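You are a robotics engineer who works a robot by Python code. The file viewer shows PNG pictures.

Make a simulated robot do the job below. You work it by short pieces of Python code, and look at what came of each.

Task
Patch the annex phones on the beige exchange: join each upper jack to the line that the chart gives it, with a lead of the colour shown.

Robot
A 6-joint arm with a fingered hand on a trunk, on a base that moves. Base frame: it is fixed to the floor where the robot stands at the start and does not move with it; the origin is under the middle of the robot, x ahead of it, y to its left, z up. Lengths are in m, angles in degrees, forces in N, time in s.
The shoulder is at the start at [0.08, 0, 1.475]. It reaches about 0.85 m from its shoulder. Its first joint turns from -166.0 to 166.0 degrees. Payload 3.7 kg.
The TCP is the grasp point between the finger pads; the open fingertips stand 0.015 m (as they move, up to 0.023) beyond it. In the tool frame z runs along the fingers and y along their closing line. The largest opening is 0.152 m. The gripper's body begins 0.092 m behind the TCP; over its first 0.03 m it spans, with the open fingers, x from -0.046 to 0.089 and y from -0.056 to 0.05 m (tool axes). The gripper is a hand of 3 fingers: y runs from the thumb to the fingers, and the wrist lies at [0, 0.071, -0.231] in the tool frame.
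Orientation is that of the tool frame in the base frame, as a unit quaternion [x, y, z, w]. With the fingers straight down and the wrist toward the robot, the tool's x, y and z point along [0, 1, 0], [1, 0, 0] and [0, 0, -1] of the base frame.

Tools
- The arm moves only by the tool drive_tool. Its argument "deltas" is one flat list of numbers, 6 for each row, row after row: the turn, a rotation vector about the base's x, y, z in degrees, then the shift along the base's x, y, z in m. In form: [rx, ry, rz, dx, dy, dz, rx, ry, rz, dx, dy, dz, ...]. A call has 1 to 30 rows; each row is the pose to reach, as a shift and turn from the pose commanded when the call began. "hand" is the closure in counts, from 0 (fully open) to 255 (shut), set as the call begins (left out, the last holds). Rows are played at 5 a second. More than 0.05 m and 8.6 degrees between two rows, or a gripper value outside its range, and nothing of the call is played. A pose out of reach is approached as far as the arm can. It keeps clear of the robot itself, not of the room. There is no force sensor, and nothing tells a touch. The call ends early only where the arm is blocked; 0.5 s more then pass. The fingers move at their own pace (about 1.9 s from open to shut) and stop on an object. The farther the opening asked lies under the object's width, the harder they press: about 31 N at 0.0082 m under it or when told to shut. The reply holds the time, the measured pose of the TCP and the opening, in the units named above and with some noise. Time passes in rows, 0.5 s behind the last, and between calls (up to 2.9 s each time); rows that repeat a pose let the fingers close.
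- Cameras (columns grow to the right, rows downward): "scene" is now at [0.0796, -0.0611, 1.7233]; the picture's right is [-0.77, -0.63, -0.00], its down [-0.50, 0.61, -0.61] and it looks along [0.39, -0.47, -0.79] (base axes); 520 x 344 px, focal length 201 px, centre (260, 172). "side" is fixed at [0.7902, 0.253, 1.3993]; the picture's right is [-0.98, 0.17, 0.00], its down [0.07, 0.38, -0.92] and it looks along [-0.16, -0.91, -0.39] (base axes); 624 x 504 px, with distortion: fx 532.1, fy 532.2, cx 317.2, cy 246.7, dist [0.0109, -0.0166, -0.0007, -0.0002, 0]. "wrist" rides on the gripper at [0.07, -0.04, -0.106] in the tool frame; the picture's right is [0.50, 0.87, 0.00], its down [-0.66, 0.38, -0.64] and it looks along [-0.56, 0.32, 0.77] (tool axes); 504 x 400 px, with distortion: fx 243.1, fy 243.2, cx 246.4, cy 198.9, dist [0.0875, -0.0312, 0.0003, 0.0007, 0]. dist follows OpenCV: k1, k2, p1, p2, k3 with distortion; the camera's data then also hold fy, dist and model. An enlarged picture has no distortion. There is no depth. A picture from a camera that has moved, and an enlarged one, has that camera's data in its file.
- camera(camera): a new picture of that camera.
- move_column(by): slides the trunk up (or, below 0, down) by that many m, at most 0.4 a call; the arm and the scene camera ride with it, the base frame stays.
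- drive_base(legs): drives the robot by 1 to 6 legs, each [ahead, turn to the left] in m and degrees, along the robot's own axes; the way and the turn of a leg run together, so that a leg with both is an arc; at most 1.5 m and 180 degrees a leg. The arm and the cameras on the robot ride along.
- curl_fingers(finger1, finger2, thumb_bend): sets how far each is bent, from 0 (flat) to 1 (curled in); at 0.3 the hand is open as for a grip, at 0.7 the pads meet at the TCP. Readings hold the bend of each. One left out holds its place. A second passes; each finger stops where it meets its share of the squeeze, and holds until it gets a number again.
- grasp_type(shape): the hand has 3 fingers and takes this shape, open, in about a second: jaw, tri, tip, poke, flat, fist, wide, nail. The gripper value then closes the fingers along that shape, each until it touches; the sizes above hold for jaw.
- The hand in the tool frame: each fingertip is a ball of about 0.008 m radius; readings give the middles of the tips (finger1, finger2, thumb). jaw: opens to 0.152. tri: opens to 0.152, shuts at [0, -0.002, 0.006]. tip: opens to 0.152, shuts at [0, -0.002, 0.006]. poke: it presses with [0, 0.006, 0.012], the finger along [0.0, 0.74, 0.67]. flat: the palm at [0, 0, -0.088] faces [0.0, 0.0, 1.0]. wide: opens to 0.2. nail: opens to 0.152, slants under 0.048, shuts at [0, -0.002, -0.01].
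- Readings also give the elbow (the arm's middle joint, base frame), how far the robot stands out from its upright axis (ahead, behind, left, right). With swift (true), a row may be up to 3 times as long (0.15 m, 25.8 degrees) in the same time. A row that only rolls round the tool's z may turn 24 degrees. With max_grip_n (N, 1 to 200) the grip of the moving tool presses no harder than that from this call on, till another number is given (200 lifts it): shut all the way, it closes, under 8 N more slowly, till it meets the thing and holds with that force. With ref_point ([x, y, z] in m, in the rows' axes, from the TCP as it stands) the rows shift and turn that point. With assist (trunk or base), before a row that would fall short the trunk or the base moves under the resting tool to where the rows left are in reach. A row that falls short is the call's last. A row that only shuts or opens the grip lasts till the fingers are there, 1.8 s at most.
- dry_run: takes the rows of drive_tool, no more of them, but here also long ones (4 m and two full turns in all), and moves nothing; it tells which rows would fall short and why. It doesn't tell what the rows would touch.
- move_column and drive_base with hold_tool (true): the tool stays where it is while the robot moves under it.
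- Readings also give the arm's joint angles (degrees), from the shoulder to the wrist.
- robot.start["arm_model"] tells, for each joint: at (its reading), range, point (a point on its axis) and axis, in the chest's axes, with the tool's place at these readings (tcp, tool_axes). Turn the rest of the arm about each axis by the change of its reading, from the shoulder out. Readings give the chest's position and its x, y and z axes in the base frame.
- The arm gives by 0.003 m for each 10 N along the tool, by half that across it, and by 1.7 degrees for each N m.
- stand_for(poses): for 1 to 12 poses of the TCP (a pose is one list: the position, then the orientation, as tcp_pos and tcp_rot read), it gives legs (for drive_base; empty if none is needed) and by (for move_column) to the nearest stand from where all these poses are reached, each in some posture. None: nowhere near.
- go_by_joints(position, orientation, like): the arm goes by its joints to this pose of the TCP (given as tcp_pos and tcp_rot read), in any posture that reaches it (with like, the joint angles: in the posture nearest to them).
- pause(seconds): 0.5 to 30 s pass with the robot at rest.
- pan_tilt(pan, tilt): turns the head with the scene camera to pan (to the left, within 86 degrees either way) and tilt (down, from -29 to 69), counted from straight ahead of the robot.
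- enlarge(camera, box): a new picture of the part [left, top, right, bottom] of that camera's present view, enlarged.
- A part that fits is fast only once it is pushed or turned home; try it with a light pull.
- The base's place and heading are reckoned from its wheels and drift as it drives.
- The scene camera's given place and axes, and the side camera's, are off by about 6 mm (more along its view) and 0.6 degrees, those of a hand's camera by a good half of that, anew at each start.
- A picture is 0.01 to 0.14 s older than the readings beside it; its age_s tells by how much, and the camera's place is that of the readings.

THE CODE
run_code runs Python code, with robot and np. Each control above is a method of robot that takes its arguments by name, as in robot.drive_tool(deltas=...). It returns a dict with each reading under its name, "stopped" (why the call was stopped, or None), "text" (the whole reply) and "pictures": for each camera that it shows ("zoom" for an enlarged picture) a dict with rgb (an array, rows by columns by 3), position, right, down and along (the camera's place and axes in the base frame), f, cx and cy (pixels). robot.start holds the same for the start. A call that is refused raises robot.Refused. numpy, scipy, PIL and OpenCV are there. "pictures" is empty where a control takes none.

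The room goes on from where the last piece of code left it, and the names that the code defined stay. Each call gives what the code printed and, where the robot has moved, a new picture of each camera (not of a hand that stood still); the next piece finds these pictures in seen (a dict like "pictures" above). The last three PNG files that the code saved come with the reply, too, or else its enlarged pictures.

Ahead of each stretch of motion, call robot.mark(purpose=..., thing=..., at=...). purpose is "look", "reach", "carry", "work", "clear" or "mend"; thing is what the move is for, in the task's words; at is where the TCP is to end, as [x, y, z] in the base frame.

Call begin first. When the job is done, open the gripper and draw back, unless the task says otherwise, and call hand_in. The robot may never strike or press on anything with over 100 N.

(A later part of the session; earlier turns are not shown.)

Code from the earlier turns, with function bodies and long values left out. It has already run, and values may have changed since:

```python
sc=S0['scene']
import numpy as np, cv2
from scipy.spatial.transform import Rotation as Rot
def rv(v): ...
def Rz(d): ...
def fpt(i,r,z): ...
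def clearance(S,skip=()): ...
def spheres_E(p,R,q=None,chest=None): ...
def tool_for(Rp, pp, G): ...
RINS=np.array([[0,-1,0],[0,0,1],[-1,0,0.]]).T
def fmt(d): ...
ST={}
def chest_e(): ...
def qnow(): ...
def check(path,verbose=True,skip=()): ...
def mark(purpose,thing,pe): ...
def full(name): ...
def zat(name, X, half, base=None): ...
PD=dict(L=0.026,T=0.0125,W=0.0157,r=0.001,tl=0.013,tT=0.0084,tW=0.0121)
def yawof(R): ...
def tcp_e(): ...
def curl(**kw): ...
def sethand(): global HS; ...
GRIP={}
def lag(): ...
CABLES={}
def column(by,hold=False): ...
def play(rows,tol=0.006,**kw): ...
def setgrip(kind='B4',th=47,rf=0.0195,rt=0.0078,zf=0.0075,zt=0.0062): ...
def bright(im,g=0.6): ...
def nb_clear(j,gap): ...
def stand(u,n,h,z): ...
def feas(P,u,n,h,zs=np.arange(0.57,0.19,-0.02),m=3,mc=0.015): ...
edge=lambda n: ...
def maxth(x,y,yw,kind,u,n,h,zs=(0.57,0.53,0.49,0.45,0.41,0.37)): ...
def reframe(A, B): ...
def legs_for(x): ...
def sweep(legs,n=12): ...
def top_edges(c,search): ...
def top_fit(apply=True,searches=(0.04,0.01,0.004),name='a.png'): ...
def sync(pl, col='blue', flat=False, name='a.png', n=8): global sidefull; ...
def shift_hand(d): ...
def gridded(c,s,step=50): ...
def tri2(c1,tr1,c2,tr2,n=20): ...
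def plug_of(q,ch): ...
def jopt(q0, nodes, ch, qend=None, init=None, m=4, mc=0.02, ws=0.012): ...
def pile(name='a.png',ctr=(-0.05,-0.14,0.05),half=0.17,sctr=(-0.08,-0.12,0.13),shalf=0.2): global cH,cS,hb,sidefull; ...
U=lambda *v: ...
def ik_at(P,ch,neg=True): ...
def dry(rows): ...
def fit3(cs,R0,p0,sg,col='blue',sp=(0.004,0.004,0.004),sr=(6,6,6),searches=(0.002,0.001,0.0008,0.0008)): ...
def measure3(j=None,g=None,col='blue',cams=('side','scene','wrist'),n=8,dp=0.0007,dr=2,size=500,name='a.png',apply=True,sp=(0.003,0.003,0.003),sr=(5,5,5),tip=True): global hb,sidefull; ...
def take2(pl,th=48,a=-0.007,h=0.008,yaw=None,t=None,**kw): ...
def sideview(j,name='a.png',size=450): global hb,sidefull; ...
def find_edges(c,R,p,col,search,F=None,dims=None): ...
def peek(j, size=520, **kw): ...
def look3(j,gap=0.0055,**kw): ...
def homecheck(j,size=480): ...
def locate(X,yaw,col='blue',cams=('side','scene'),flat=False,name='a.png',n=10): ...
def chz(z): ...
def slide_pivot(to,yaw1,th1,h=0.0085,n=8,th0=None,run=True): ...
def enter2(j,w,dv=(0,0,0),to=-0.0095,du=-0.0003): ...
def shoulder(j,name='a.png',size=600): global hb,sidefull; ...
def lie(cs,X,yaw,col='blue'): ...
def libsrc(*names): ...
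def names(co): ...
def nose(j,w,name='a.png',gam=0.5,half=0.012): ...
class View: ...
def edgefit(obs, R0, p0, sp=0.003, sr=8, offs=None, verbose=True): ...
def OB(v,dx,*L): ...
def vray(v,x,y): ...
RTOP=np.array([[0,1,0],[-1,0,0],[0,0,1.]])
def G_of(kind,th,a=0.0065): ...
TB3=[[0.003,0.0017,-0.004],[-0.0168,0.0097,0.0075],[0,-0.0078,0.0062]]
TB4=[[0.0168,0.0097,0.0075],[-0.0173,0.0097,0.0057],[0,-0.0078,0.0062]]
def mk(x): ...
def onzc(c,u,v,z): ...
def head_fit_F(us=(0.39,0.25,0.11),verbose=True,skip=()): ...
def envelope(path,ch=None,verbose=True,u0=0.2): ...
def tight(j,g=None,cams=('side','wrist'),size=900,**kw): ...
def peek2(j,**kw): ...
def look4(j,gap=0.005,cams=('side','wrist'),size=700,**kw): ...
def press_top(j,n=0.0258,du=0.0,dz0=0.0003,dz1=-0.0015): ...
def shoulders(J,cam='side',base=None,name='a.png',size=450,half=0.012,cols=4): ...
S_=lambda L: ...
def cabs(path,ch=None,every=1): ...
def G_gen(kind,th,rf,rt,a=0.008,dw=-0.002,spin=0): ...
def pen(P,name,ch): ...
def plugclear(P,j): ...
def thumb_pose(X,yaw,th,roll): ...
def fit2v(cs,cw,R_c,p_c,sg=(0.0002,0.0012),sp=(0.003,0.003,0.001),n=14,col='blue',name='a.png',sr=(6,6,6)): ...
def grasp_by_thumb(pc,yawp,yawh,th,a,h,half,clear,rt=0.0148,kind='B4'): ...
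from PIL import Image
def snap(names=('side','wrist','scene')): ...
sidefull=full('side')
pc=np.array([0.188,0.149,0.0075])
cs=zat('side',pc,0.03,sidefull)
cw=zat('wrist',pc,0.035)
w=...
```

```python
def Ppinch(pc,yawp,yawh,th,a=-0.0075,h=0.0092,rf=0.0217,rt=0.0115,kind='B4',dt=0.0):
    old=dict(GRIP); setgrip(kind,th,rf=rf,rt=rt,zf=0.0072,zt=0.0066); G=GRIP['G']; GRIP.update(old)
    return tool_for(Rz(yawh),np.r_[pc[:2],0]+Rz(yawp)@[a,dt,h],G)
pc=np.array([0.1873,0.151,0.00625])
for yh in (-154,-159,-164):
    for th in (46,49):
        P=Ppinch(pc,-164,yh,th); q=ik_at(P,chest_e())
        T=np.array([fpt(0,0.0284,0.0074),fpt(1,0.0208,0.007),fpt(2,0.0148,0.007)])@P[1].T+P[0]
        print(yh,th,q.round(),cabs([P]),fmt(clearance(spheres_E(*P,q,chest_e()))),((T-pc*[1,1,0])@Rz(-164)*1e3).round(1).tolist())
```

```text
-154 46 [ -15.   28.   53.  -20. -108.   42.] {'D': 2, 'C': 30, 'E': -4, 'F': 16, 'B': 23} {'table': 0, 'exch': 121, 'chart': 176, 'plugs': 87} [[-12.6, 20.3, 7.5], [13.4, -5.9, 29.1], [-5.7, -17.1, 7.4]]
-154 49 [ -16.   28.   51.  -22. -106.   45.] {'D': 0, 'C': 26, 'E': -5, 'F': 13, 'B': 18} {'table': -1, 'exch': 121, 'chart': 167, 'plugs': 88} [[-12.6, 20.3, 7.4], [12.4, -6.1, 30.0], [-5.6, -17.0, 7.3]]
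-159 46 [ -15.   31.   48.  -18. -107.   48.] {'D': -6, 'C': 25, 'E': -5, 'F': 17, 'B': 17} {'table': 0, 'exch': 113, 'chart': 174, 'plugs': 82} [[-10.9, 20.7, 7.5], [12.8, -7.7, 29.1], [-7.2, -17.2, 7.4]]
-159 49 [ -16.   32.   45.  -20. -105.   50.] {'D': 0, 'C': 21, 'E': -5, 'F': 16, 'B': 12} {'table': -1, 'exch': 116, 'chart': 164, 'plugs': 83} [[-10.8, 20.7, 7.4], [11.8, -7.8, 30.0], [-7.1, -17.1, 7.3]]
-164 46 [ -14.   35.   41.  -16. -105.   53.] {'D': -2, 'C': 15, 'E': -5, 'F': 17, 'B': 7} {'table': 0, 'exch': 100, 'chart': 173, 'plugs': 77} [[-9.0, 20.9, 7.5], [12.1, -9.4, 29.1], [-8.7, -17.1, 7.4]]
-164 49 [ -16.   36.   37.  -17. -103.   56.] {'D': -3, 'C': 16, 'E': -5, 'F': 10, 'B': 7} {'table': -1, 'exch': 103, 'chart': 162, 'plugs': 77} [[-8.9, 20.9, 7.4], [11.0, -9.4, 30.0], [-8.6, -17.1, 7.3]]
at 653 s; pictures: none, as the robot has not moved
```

```python
P=Ppinch(pc,-164,-156.5,48,a=-0.007,h=0.0125,dt=-0.001)
p,R=tcp_e(); mth=np.array(ST['r']['fingertips'][2]); X0=p+R@mth; X1=P[0]+P[1]@mth
v=Rot.from_matrix(P[1]@R.T).as_rotvec(); tv=Rz(-164)@[0,-1,0]
rows=[]
for s,k,o in ((0.05,0.08,0.003),(0.3,0.3,0.003),(0.55,0.55,0.002),(0.8,0.8,0.001),(1,1,0)):
    Rk=rv(v*k)@R; X=X0+(X1-X0)*s+tv*o; rows.append((X-Rk@mth,Rk))
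print(check(rows),cabs(rows))
for r_ in rows: print(((np.array(ST['r']['fingertips'])@r_[1].T+r_[0]-pc*[1,1,0])@Rz(-164)*1e3).round(1).tolist())
```

```text
ok qmin [ -16.   15.   51.  -21. -108.   27.] qmax [  -8.   29.   80.  -14. -105.   46.] end [ -16.   29.   51.  -21. -107.   46.] jump 9.1 {'table': 3, 'exch': 119, 'chart': 169, 'plugs': 86}
(np.True_, {'table': np.float64(0.0027568143018293807), 'exch': np.float64(0.11947067944171917), 'chart': np.float64(0.16945989068339656), 'plugs': np.float64(0.08560845429191949)}) {'D': -1, 'C': 27, 'E': -3, 'F': 18, 'B': 19}
[[-5.7, 19.9, 19.2], [26.9, -6.3, 29.5], [5.4, -15.9, 9.0]]
[[-7.6, 19.2, 17.1], [23.3, -7.7, 30.4], [2.5, -17.5, 9.3]]
[[-9.1, 19.4, 14.8], [19.6, -8.1, 31.4], [-0.4, -18.1, 9.6]]
[[-10.4, 19.4, 12.4], [15.9, -8.4, 32.3], [-3.2, -18.7, 9.9]]
[[-11.3, 19.4, 10.6], [12.9, -8.3, 32.9], [-5.6, -18.9, 10.2]]
at 653 s; pictures: none, as the robot has not moved
```

```python
mark('reach','blue lead for 403-L6, second plug',P[0])
play(rows); lag()
def look_flat(pc,yaw,roll=90,col='blue',**kw):
    global sidefull
    sidefull=full('side'); cs=zat('side',pc,0.03,sidefull); cw=zat('wrist',pc,0.035)
    return fit2v(cs,cw,Rz(yaw)@rv([np.radians(roll),0,0]),pc,col=col,**kw)
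w,off=look_flat(pc,-164,88,n=10); snap(('wrist',))
```

```text
lag mm [ 0.8  0.6 -2.5] rot [0.2 0.3 0.3] tips [[0.0247, 0.014, 0.0074], [-0.0182, 0.01, 0.007], [-0.0004, -0.0156, 0.0074]]
score 74.9 [0.1921 0.1548 0.0065] yaw 178.0 tilt [88.3 -0.6  0.6] off [[-0.0, -0.1, 0.0], [0.2, -0.1, -0.3]]
tips (a,t,z) [[-12.3, 19.0, 10.3], [19.4, 0.1, 32.7], [5.1, -15.7, 9.9]]
at 655 s; pictures: scene, wrist, side, a.png, wrist.png
```

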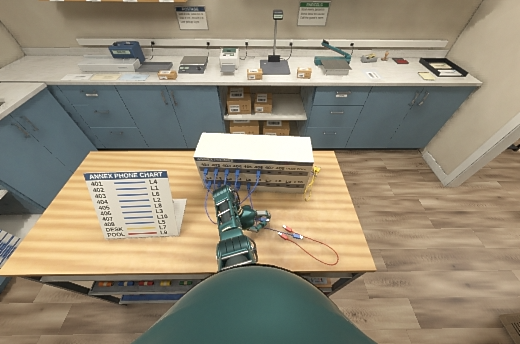

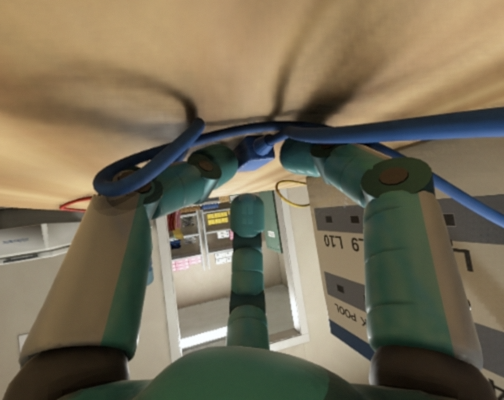

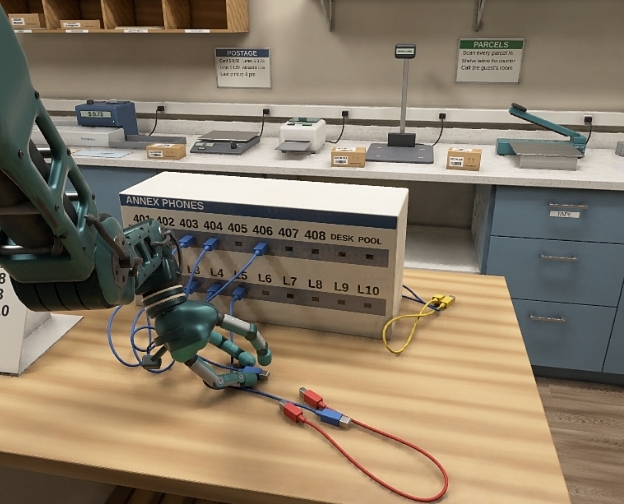

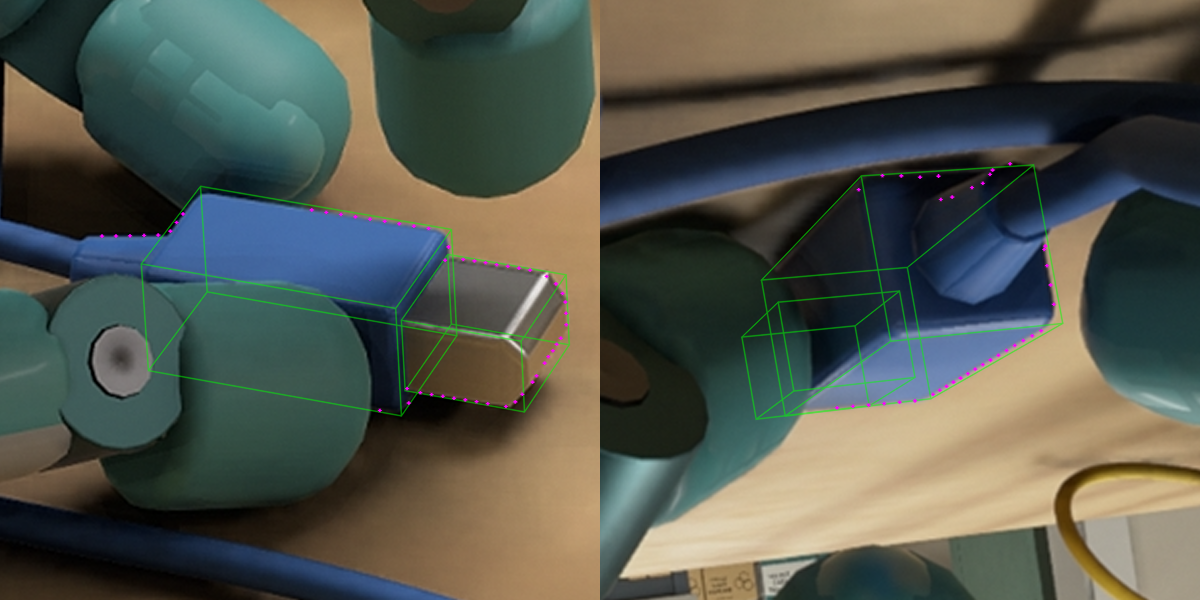

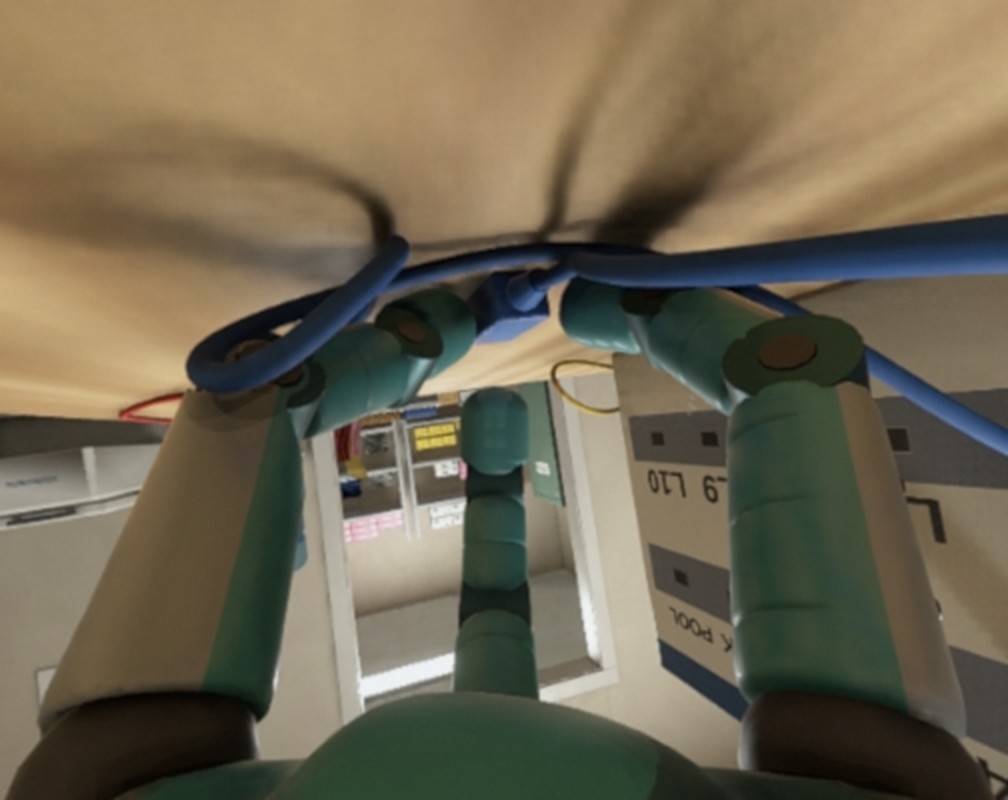

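```python
pc=w[1].copy()
import matplotlib
```

```text
Traceback (most recent call last):
  File "code406", line 2, in <module>
    import matplotlib
ModuleNotFoundError: No module named 'matplotlib'
at 655 s; pictures: none, as the robot has not moved
```

```python
pc=w[1].copy()
def topview(poses,name='t.png',box=(0.0,0.5,-0.02,0.32),sc=2000,extra=None):
    W=int((box[1]-box[0])*sc); H=int((box[3]-box[2])*sc); H2=int(0.26*sc); ims=[]
    for P in poses:
        im=np.full((H+H2,W,3),255,np.uint8)
        f=lambda X:(int((box[1]-X[0])*sc),int((X[1]-box[2])*sc)); g=lambda X:(int((box[1]-X[0])*sc),H+H2-int(X[2]*sc)-5)
        S=spheres_E(*P,ik_at(P,chest_e()),chest_e())
        for s_ in S:
            if s_[2]<0.25:
                c=int(np.clip(120+s_[2]*600,0,235)); cv2.circle(im,f(s_),int(s_[3]*sc),(c,c,c),1); cv2.circle(im,g(s_),int(s_[3]*sc),(c,c,c),1)
        cam=P[0]+P[1]@[0.07,-0.04,-0.106]; cv2.circle(im,f(cam),8,(0,160,0),-1); cv2.circle(im,g(cam),8,(0,160,0),-1)
        for (k,C),col in zip(CABLES.items(),[(255,0,0),(0,0,255),(200,0,200),(0,150,150),(230,130,0),(0,0,0),(100,100,0),(0,100,0),(100,0,0),(0,0,100)]):
            for a_,b_ in zip(C[:-1],C[1:]): cv2.line(im,f(a_),f(b_),col,3); cv2.line(im,g(a_),g(b_),col,3)
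            cv2.putText(im,k,f(C[len(C)//2]),0,0.9,col,2)
        cv2.line(im,f([0,0]),f([0.494,0]),(0,0,0),2); cv2.line(im,(0,H),(W,H),(0,0,0),1); ims.append(im)
    Image.fromarray(np.hstack(ims)).save(name)
L_=[]
for yh in (195,188,182,176,170):
    for th in (46,52):
        P=Ppinch(pc,min(178,yh-6),yh,th,a=-0.006); q=ik_at(P,chest_e())
        print(yh,th,q.round() if q is not None else None,cabs([P]) if q is not None else '')
topview([tcp_e(),Ppinch(pc,178,184,48,a=-0.006)])
```

```text
195 46 [ -15.   35.   40.  -15. -105.   54.] {'D': -4, 'C': 15, 'E': -7, 'F': 14, 'B': 8}
195 52 [-17.  39.  28. -18. -99.  61.] {'D': -11, 'C': 10, 'E': -7, 'F': 2, 'B': 3}
188 46 [-14.  43.  25. -11. -99.  62.] {'D': -9, 'C': 1, 'E': -9, 'F': 3, 'B': 0}
188 52 None 
182 46 None 
182 52 None 
176 46 None 
176 52 None 
170 46 None 
170 52 None
at 655 s; pictures: t.png
```

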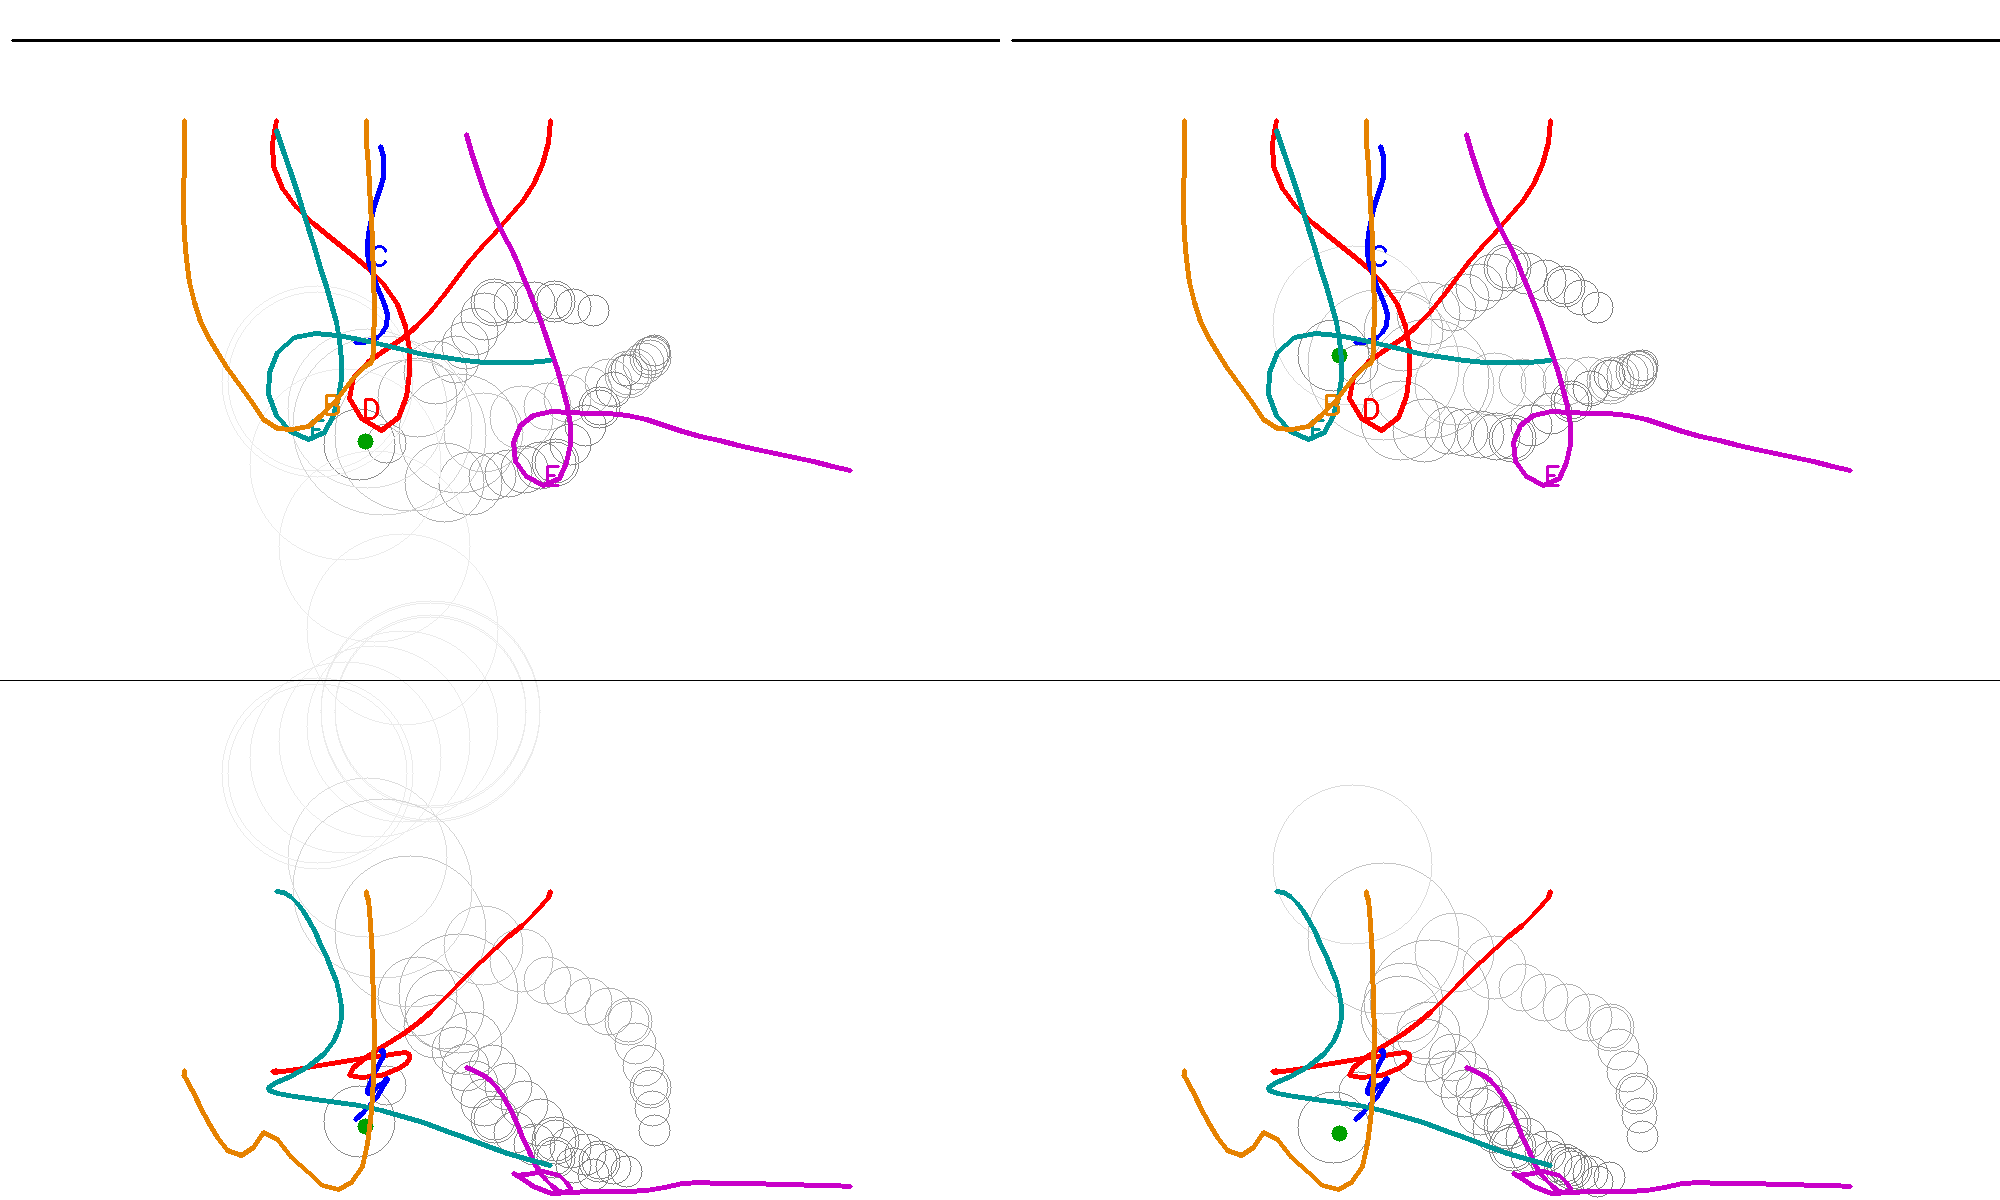

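```python
yp=yawof(w[0]); Rp=Rz(yp); p,R=tcp_e(); X0=p+R@mth
Rt=Ppinch(pc,yp,197,46)[1]; X1=pc*[1,1,0]+Rp@[-0.0068,-0.0178,0.0098]
v=Rot.from_matrix(Rt@R.T).as_rotvec(); tv=Rp@[0,-1,0]; rows=[]
for s,k,o in ((0.02,0.05,0.003),(0.35,0.4,0.003),(0.7,0.75,0.002),(1,1,0)):
    Rk=rv(v*k)@R; X=X0+(X1-X0)*s+tv*o; rows.append((X-Rk@mth,Rk))
print(check(rows)[0],cabs(rows))
for r_ in rows: print(((np.array(ST['r']['fingertips'])@r_[1].T+r_[0]-pc*[1,1,0])@Rp*1e3).round(1).tolist())
```

```text
ok qmin [ -16.   29.   43.  -20. -108.   46.] qmax [ -16.   34.   52.  -15. -106.   53.] end [ -16.   34.   43.  -15. -106.   53.] jump 3.2 {'table': 2, 'exch': 105, 'chart': 164, 'plugs': 79}
True {'D': -9, 'C': 20, 'E': -6, 'F': 10, 'B': 13}
[[-12.1, 16.0, 10.6], [19.4, -3.0, 32.9], [5.0, -18.8, 10.2]]
[[-14.7, 16.0, 10.5], [16.3, -4.2, 32.5], [1.0, -19.5, 10.1]]
[[-17.5, 16.9, 10.4], [13.0, -4.4, 32.1], [-3.2, -19.2, 9.9]]
[[-20.1, 18.7, 10.2], [9.9, -3.4, 31.8], [-6.8, -17.8, 9.8]]
at 655 s; pictures: none, as the robot has not moved
```

```python
X1=pc*[1,1,0]+Rp@[-0.0048,-0.0172,0.0094]; rows=[]
for s,k,o in ((0.02,0.05,0.0025),(0.35,0.4,0.0025),(0.7,0.75,0.002),(1,1,0)):
    Rk=rv(v*k)@R; X=X0+(X1-X0)*s+tv*o; rows.append((X-Rk@mth,Rk))
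X2=pc*[1,1,0]+Rp@[-0.0048,-0.0115,0.0088]; rows.append((0.5*(X1+X2)-Rt@mth,Rt)); rows.append((X2-Rt@mth,Rt))
mark('reach','blue lead for 403-L6, second plug',rows[-1][0]); play(rows); lag()
w,off=look_flat(pc+[0,-0.003,0],185,85,n=10); snap(('wrist',))
```

```text
lag mm [ 1.5  0.3 -0.7] rot [ 0.  -0.2  0.4] tips [[0.0247, 0.014, 0.0074], [-0.0182, 0.01, 0.007], [-0.0004, -0.0156, 0.0074]]
score 70.1 [0.1991 0.1509 0.007 ] yaw 167.8 tilt [89.3 -0.6  0.6] off [[-0.0, -0.0, -0.0], [0.1, 1.4, 0.8]]
tips (a,t,z) [[-14.4, 17.7, 10.0], [19.0, 1.3, 31.6], [5.1, -15.8, 9.6]]
at 656 s; pictures: scene, wrist, side, a.png, wrist.png
```

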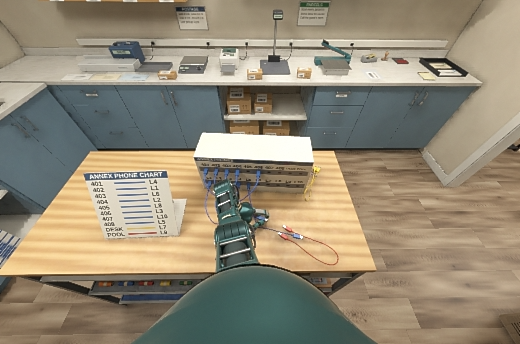

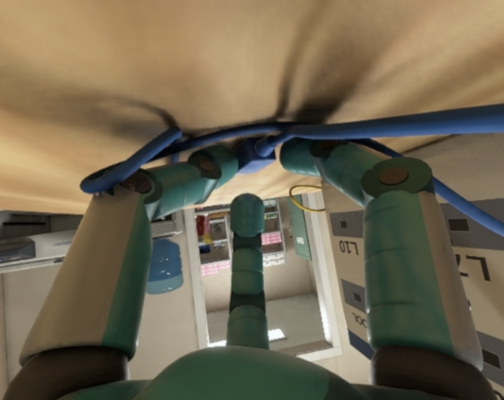

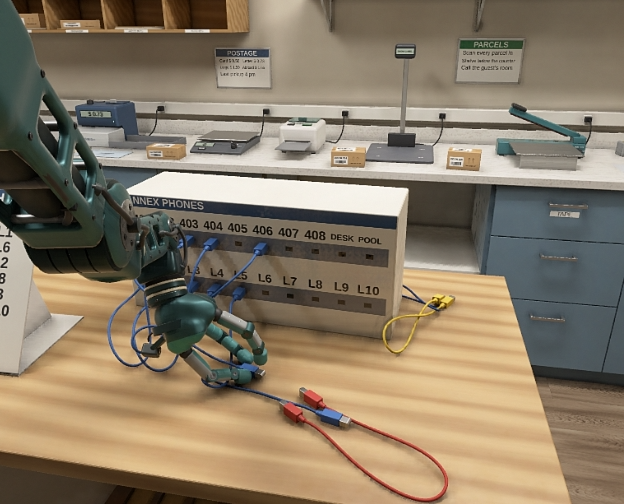

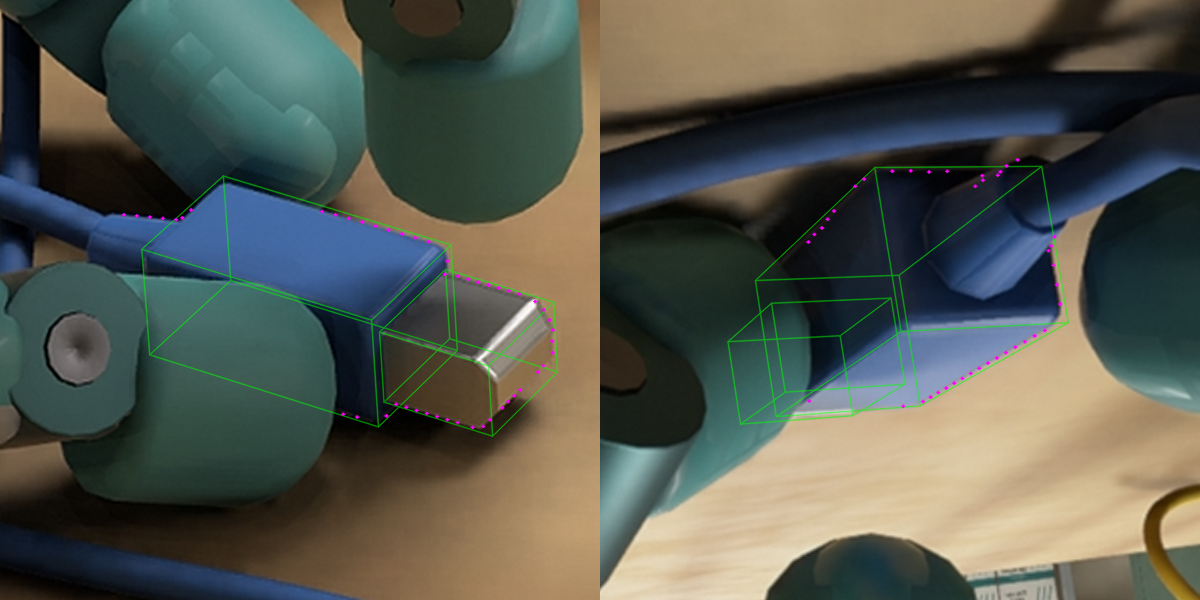

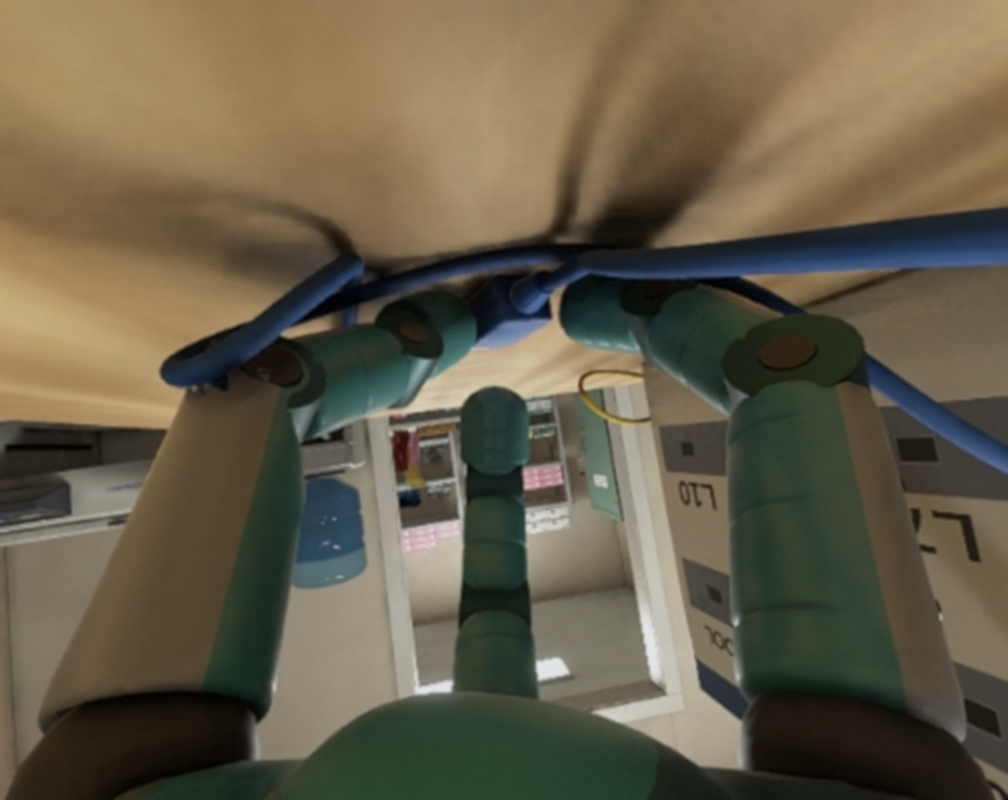

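```python
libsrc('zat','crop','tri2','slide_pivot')
X=np.array([0.28,0.15,0.04]); c=zat('side',X,0.12); Image.fromarray(bright(c.rgb,0.75)).resize((1300,int(1300*c.rgb.shape[0]/c.rgb.shape[1])),Image.LANCZOS).save('a.png')
c2=zat('scene',X,0.14); Image.fromarray(bright(c2.rgb,0.75)).resize((1100,int(1100*c2.rgb.shape[0]/c2.rgb.shape[1])),Image.LANCZOS).save('b.png')
import inspect
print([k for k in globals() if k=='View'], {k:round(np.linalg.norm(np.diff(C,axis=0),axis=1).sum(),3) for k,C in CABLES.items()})
```

```text
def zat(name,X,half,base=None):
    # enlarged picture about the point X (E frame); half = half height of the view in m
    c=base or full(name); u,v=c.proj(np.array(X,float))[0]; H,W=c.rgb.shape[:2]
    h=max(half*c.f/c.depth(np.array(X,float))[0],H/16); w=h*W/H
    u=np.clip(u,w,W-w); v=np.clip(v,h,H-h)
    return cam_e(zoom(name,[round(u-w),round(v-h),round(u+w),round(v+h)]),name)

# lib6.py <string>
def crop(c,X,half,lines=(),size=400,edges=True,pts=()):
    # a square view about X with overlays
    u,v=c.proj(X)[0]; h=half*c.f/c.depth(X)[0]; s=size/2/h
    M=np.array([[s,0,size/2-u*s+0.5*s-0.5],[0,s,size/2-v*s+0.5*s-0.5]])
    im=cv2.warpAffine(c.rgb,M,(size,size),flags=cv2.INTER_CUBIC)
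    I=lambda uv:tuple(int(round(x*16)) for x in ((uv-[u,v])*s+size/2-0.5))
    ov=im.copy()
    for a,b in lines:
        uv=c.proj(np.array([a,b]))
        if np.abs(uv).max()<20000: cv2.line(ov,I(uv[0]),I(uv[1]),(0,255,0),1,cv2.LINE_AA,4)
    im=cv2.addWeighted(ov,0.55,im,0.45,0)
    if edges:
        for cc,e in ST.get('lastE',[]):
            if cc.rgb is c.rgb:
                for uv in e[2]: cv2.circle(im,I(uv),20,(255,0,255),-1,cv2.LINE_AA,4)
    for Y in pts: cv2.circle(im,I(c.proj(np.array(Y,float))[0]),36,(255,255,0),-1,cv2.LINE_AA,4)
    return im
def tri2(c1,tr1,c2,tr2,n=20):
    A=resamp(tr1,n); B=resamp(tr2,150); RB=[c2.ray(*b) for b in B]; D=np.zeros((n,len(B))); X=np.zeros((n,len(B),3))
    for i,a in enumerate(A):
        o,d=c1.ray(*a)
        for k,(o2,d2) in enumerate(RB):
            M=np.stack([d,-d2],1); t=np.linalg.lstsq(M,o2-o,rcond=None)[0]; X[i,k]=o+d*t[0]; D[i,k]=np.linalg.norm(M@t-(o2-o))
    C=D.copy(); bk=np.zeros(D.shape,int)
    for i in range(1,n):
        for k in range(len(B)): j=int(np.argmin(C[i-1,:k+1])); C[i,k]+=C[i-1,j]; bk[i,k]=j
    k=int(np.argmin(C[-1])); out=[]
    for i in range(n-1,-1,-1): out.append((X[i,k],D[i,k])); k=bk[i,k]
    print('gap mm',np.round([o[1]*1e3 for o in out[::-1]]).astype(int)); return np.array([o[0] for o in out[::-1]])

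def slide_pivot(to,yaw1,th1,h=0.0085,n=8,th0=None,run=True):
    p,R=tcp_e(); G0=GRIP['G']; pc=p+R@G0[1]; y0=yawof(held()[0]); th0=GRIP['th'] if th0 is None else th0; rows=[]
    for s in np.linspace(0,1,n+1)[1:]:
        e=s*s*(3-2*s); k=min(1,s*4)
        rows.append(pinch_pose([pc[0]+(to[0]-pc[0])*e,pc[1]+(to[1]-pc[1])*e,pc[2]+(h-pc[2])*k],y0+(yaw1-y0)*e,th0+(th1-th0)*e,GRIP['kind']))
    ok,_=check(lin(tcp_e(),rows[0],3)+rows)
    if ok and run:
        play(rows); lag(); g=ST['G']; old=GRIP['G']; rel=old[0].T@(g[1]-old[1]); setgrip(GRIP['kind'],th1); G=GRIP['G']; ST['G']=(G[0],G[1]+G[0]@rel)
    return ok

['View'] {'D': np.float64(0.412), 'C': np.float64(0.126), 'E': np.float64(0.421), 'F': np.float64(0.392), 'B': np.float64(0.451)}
at 656 s; pictures: a.png, b.png
```

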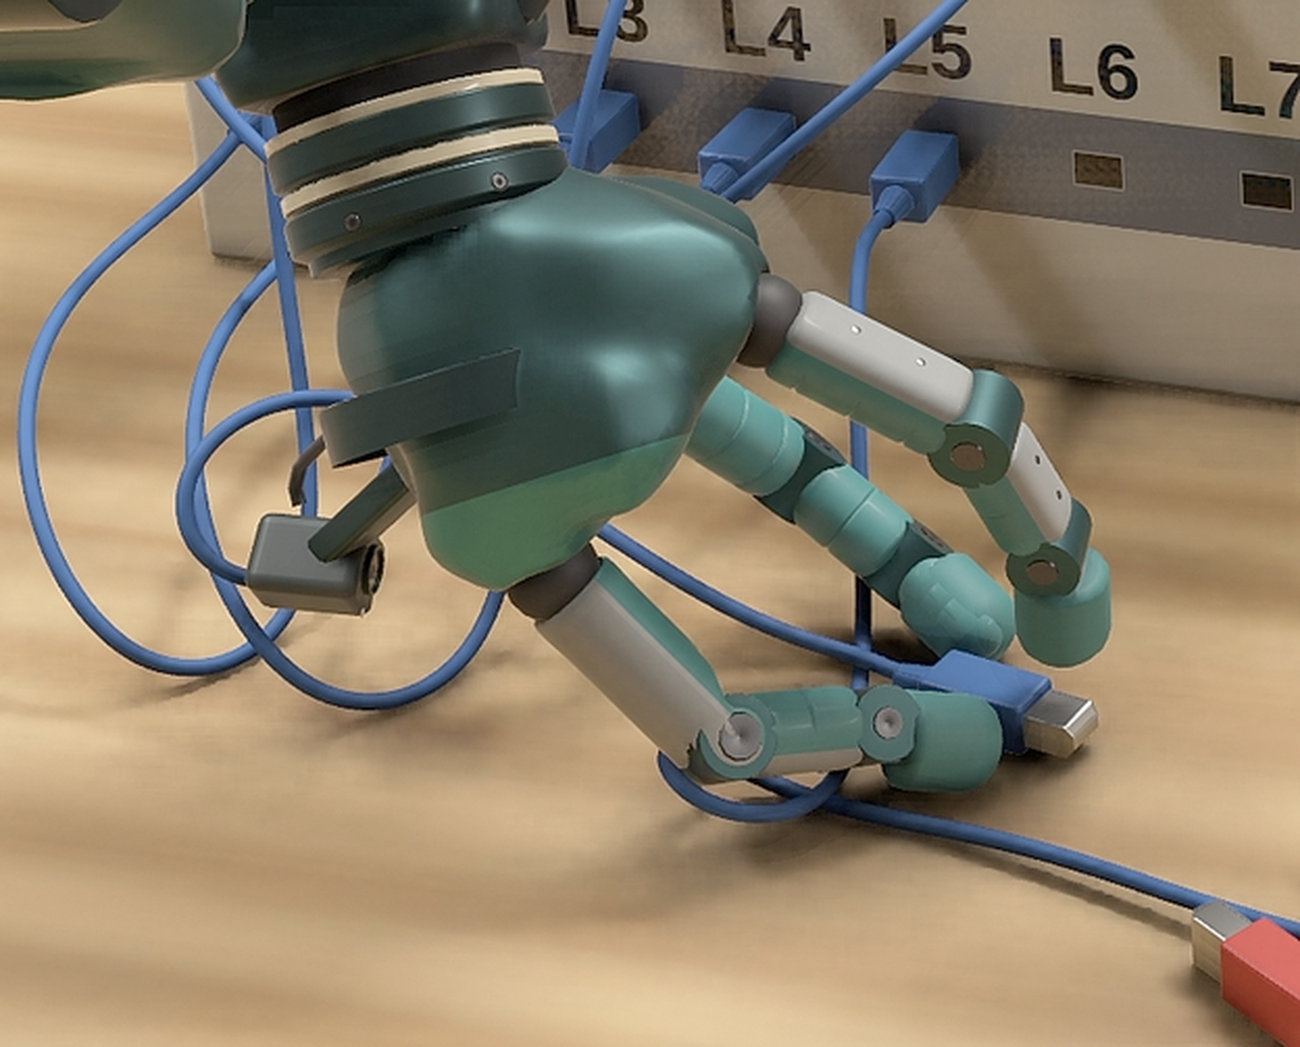

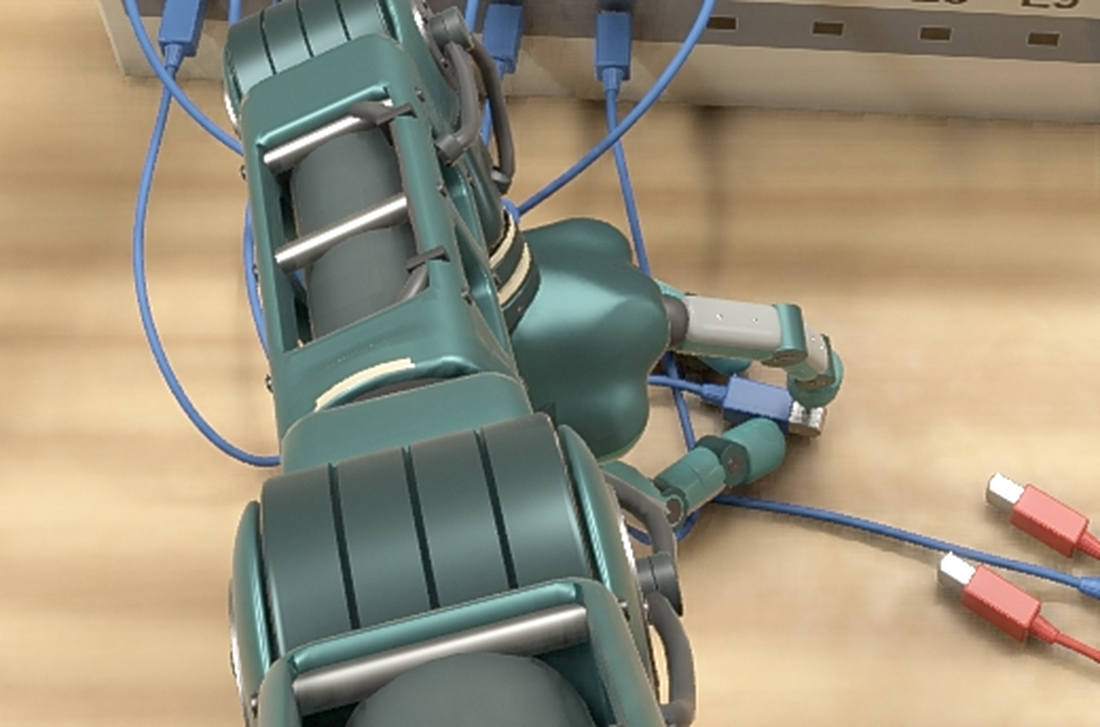

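```python
pc=w[1].copy(); p,R=tcp_e(); X0=p+R@mth
Rt=Ppinch(pc,0,202,48)[1]; X1=X0+[-0.011,-0.014,0.0]; v=Rot.from_matrix(Rt@R.T).as_rotvec(); rows=[]
for s in (0.15,0.35,0.55,0.75,0.92,1):
    Rk=rv(v*s)@R; X=X0+(X1-X0)*s; rows.append((X-Rk@mth,Rk))
print(check(rows)[0],cabs(rows),X0)
mark('reach','blue lead for 403-L6, second plug',rows[-1][0]); play(rows); lag()
w,off=look_flat(pc+[-0.008,-0.014,0],188,85,n=12,sp=(0.005,0.005,0.001),sr=(10,6,10)); snap(('wrist',))
```

```text
ok qmin [ -15.   36.   38.  -20. -104.   49.] qmax [ -15.   36.   39.  -16. -102.   52.] end [ -15.   36.   38.  -20. -102.   49.] jump 0.9 {'table': 1, 'exch': 99, 'chart': 166, 'plugs': 66}
True {'D': -8, 'C': 11, 'E': -5, 'F': 12, 'B': 1} [0.1973 0.1661 0.0088]
lag mm [ 0.4  0.6 -1.9] rot [ 0.1 -0.   0.3] tips [[0.0247, 0.014, 0.0074], [-0.0182, 0.01, 0.007], [-0.0004, -0.0156, 0.0074]]
score 66.6 [0.1981 0.1358 0.0062] yaw 174.2 tilt [89.6  0.5 -0.5] off [[-0.0, -0.0, -0.0], [0.4, 0.9, 1.0]]
tips (a,t,z) [[-5.6, 18.1, 10.2], [26.7, 0.4, 32.5], [13.1, -15.9, 9.8]]
at 658 s; pictures: scene, wrist, side, a.png, wrist.png
```

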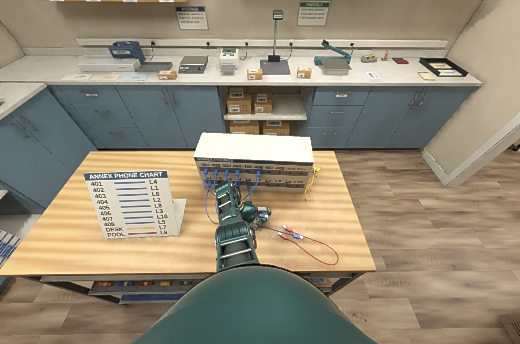

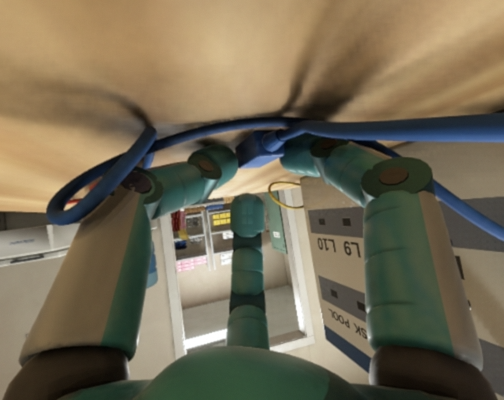

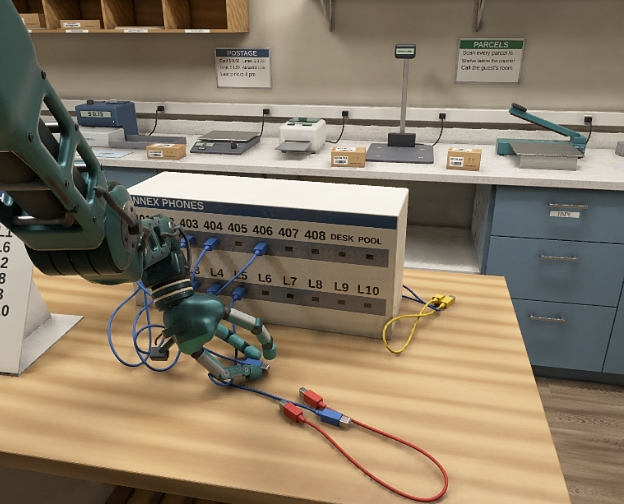

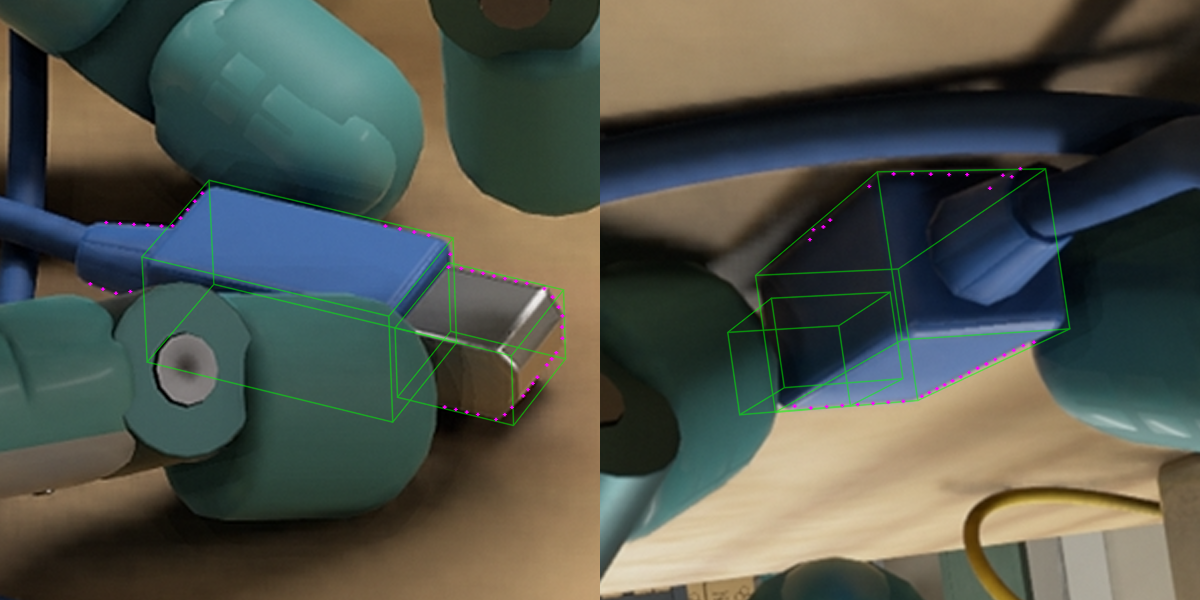

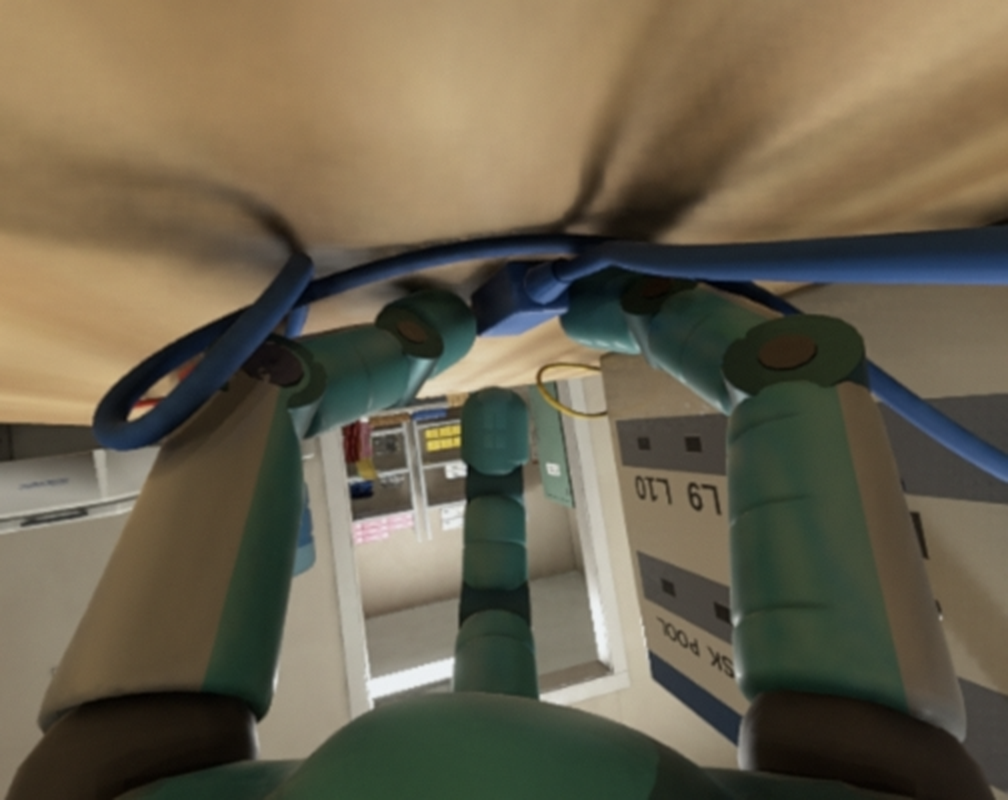

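```python
pc=w[1].copy(); yp=yawof(w[0]); Rp=Rz(yp); ch=chest_e()
p,R=tcp_e(); print('cam now',(p+R@[0.07,-0.04,-0.106]).round(3),'palm',(p+R@[0,0,-0.11]).round(3))
TT=np.array([fpt(0,0.0215,0.0072),fpt(1,0.017,0.007),fpt(2,0.0195,0.0072)])
for rf,rt in ((0.017,0.017),(0.014,0.020)):
  for yh in (184,190):
    for th in (42,46):
        P=Ppinch(pc,yp,yh,th,a=-0.006,h=0.0098,rf=rf,rt=rt)
        for dz in (0,-0.08):
            q=ik_at(P,(ch[0],ch[1]+[0,0,dz])); print(rf,yh,th,dz,None if q is None else q.round(),end=' ')
        print('cam',(P[0]+P[1]@[0.07,-0.04,-0.106]).round(3),'palm',(P[0]+P[1]@[0,0,-0.11]).round(3))
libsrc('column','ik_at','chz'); print(RINS,RTOP,TB3,TB4)
```

```text
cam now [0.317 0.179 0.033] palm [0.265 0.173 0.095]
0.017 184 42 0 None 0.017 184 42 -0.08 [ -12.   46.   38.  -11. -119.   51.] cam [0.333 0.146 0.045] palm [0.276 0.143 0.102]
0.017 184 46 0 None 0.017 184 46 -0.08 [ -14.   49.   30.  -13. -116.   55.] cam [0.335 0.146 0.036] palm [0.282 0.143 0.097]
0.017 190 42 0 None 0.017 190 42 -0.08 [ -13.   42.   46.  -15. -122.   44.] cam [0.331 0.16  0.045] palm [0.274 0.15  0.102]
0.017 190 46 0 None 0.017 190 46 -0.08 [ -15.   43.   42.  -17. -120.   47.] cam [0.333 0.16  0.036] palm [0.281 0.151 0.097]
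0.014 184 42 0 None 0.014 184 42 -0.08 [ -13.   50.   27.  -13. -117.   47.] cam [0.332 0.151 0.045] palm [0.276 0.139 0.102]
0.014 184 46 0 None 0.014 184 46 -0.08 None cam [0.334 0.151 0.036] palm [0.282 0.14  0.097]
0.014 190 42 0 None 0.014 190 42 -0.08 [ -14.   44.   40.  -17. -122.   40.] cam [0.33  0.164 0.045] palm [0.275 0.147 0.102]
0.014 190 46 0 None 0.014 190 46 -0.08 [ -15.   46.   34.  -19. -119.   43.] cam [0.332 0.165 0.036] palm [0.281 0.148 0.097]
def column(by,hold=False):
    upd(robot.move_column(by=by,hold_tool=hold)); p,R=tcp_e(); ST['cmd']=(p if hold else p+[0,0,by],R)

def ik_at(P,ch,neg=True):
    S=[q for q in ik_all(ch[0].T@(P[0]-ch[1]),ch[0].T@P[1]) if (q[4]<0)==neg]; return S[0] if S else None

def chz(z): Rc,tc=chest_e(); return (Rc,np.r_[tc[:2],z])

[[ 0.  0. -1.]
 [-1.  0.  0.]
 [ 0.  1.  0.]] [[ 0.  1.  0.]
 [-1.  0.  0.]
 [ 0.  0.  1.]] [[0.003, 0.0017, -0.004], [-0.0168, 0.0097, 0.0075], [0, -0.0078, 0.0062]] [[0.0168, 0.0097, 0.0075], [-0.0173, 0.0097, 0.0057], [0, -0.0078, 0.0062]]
at 658 s; pictures: none, as the robot has not moved
```

```python
P=Ppinch(pc,yp,192,45,a=-0.0045,h=0.0102,rf=0.017,rt=0.017)
mark('reach','blue lead for 403-L6, second plug',P[0])
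column(-0.07,True); lag()
curl(finger1=0.632,finger2=0.68,thumb_bend=0.658); sethand(); print(ST['r']['fingertips'],ST['r']['bend'])
TT=np.array(ST['r']['fingertips']); mth=TT[2]; p,R=tcp_e(); X0=p+R@mth; X1=P[0]+P[1]@mth; v=Rot.from_matrix(P[1]@R.T).as_rotvec(); rows=[]
for s in (0.1,0.3,0.55,0.8,1):
    Rk=rv(v*s)@R; X=X0+(X1-X0)*s+[0,0,0.001*np.sin(np.pi*s)]; rows.append((X-Rk@mth,Rk))
print(check(rows)[0],cabs(rows))
for r_ in [(p,R)]+rows: print(((TT@r_[1].T+r_[0]-pc*[1,1,0])@Rp*1e3).round(1).tolist())
```

```text
lag mm [ 0.8  0.8 -1.6] rot [ 0.1 -0.   0.3] tips [[0.0247, 0.014, 0.0074], [-0.0182, 0.01, 0.007], [-0.0004, -0.0156, 0.0074]]
[[0.0192, 0.0101, 0.0073], [-0.011, 0.0053, 0.0075], [0.0004, -0.0185, 0.0062]] [0.63, 0.68, 0.65]
ok qmin [ -15.   33.   29.  -21. -114.   44.] qmax [ -14.   45.   53.  -17. -109.   48.] end [ -14.   45.   29.  -17. -109.   48.] jump 8.3 {'table': 0, 'exch': 61, 'chart': 160, 'plugs': 41}
True {'D': -8, 'C': 0, 'E': -6, 'F': -1, 'B': -2}
[[-1.3, 13.8, 10.5], [21.8, -0.2, 24.9], [11.9, -17.7, 7.7]]
[[-2.4, 14.1, 10.5], [20.6, 0.2, 25.2], [10.7, -17.5, 8.2]]
[[-4.6, 14.7, 10.5], [18.3, 1.0, 25.6], [8.1, -17.0, 9.1]]
[[-7.3, 15.5, 10.1], [15.3, 2.0, 25.6], [5.0, -16.4, 9.8]]
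[[-10.0, 16.3, 9.1], [12.4, 3.0, 25.1], [1.9, -15.9, 9.9]]
[[-12.2, 16.8, 8.0], [10.1, 3.7, 24.4], [-0.7, -15.4, 9.7]]
at 660 s; pictures: scene, wrist, side
```

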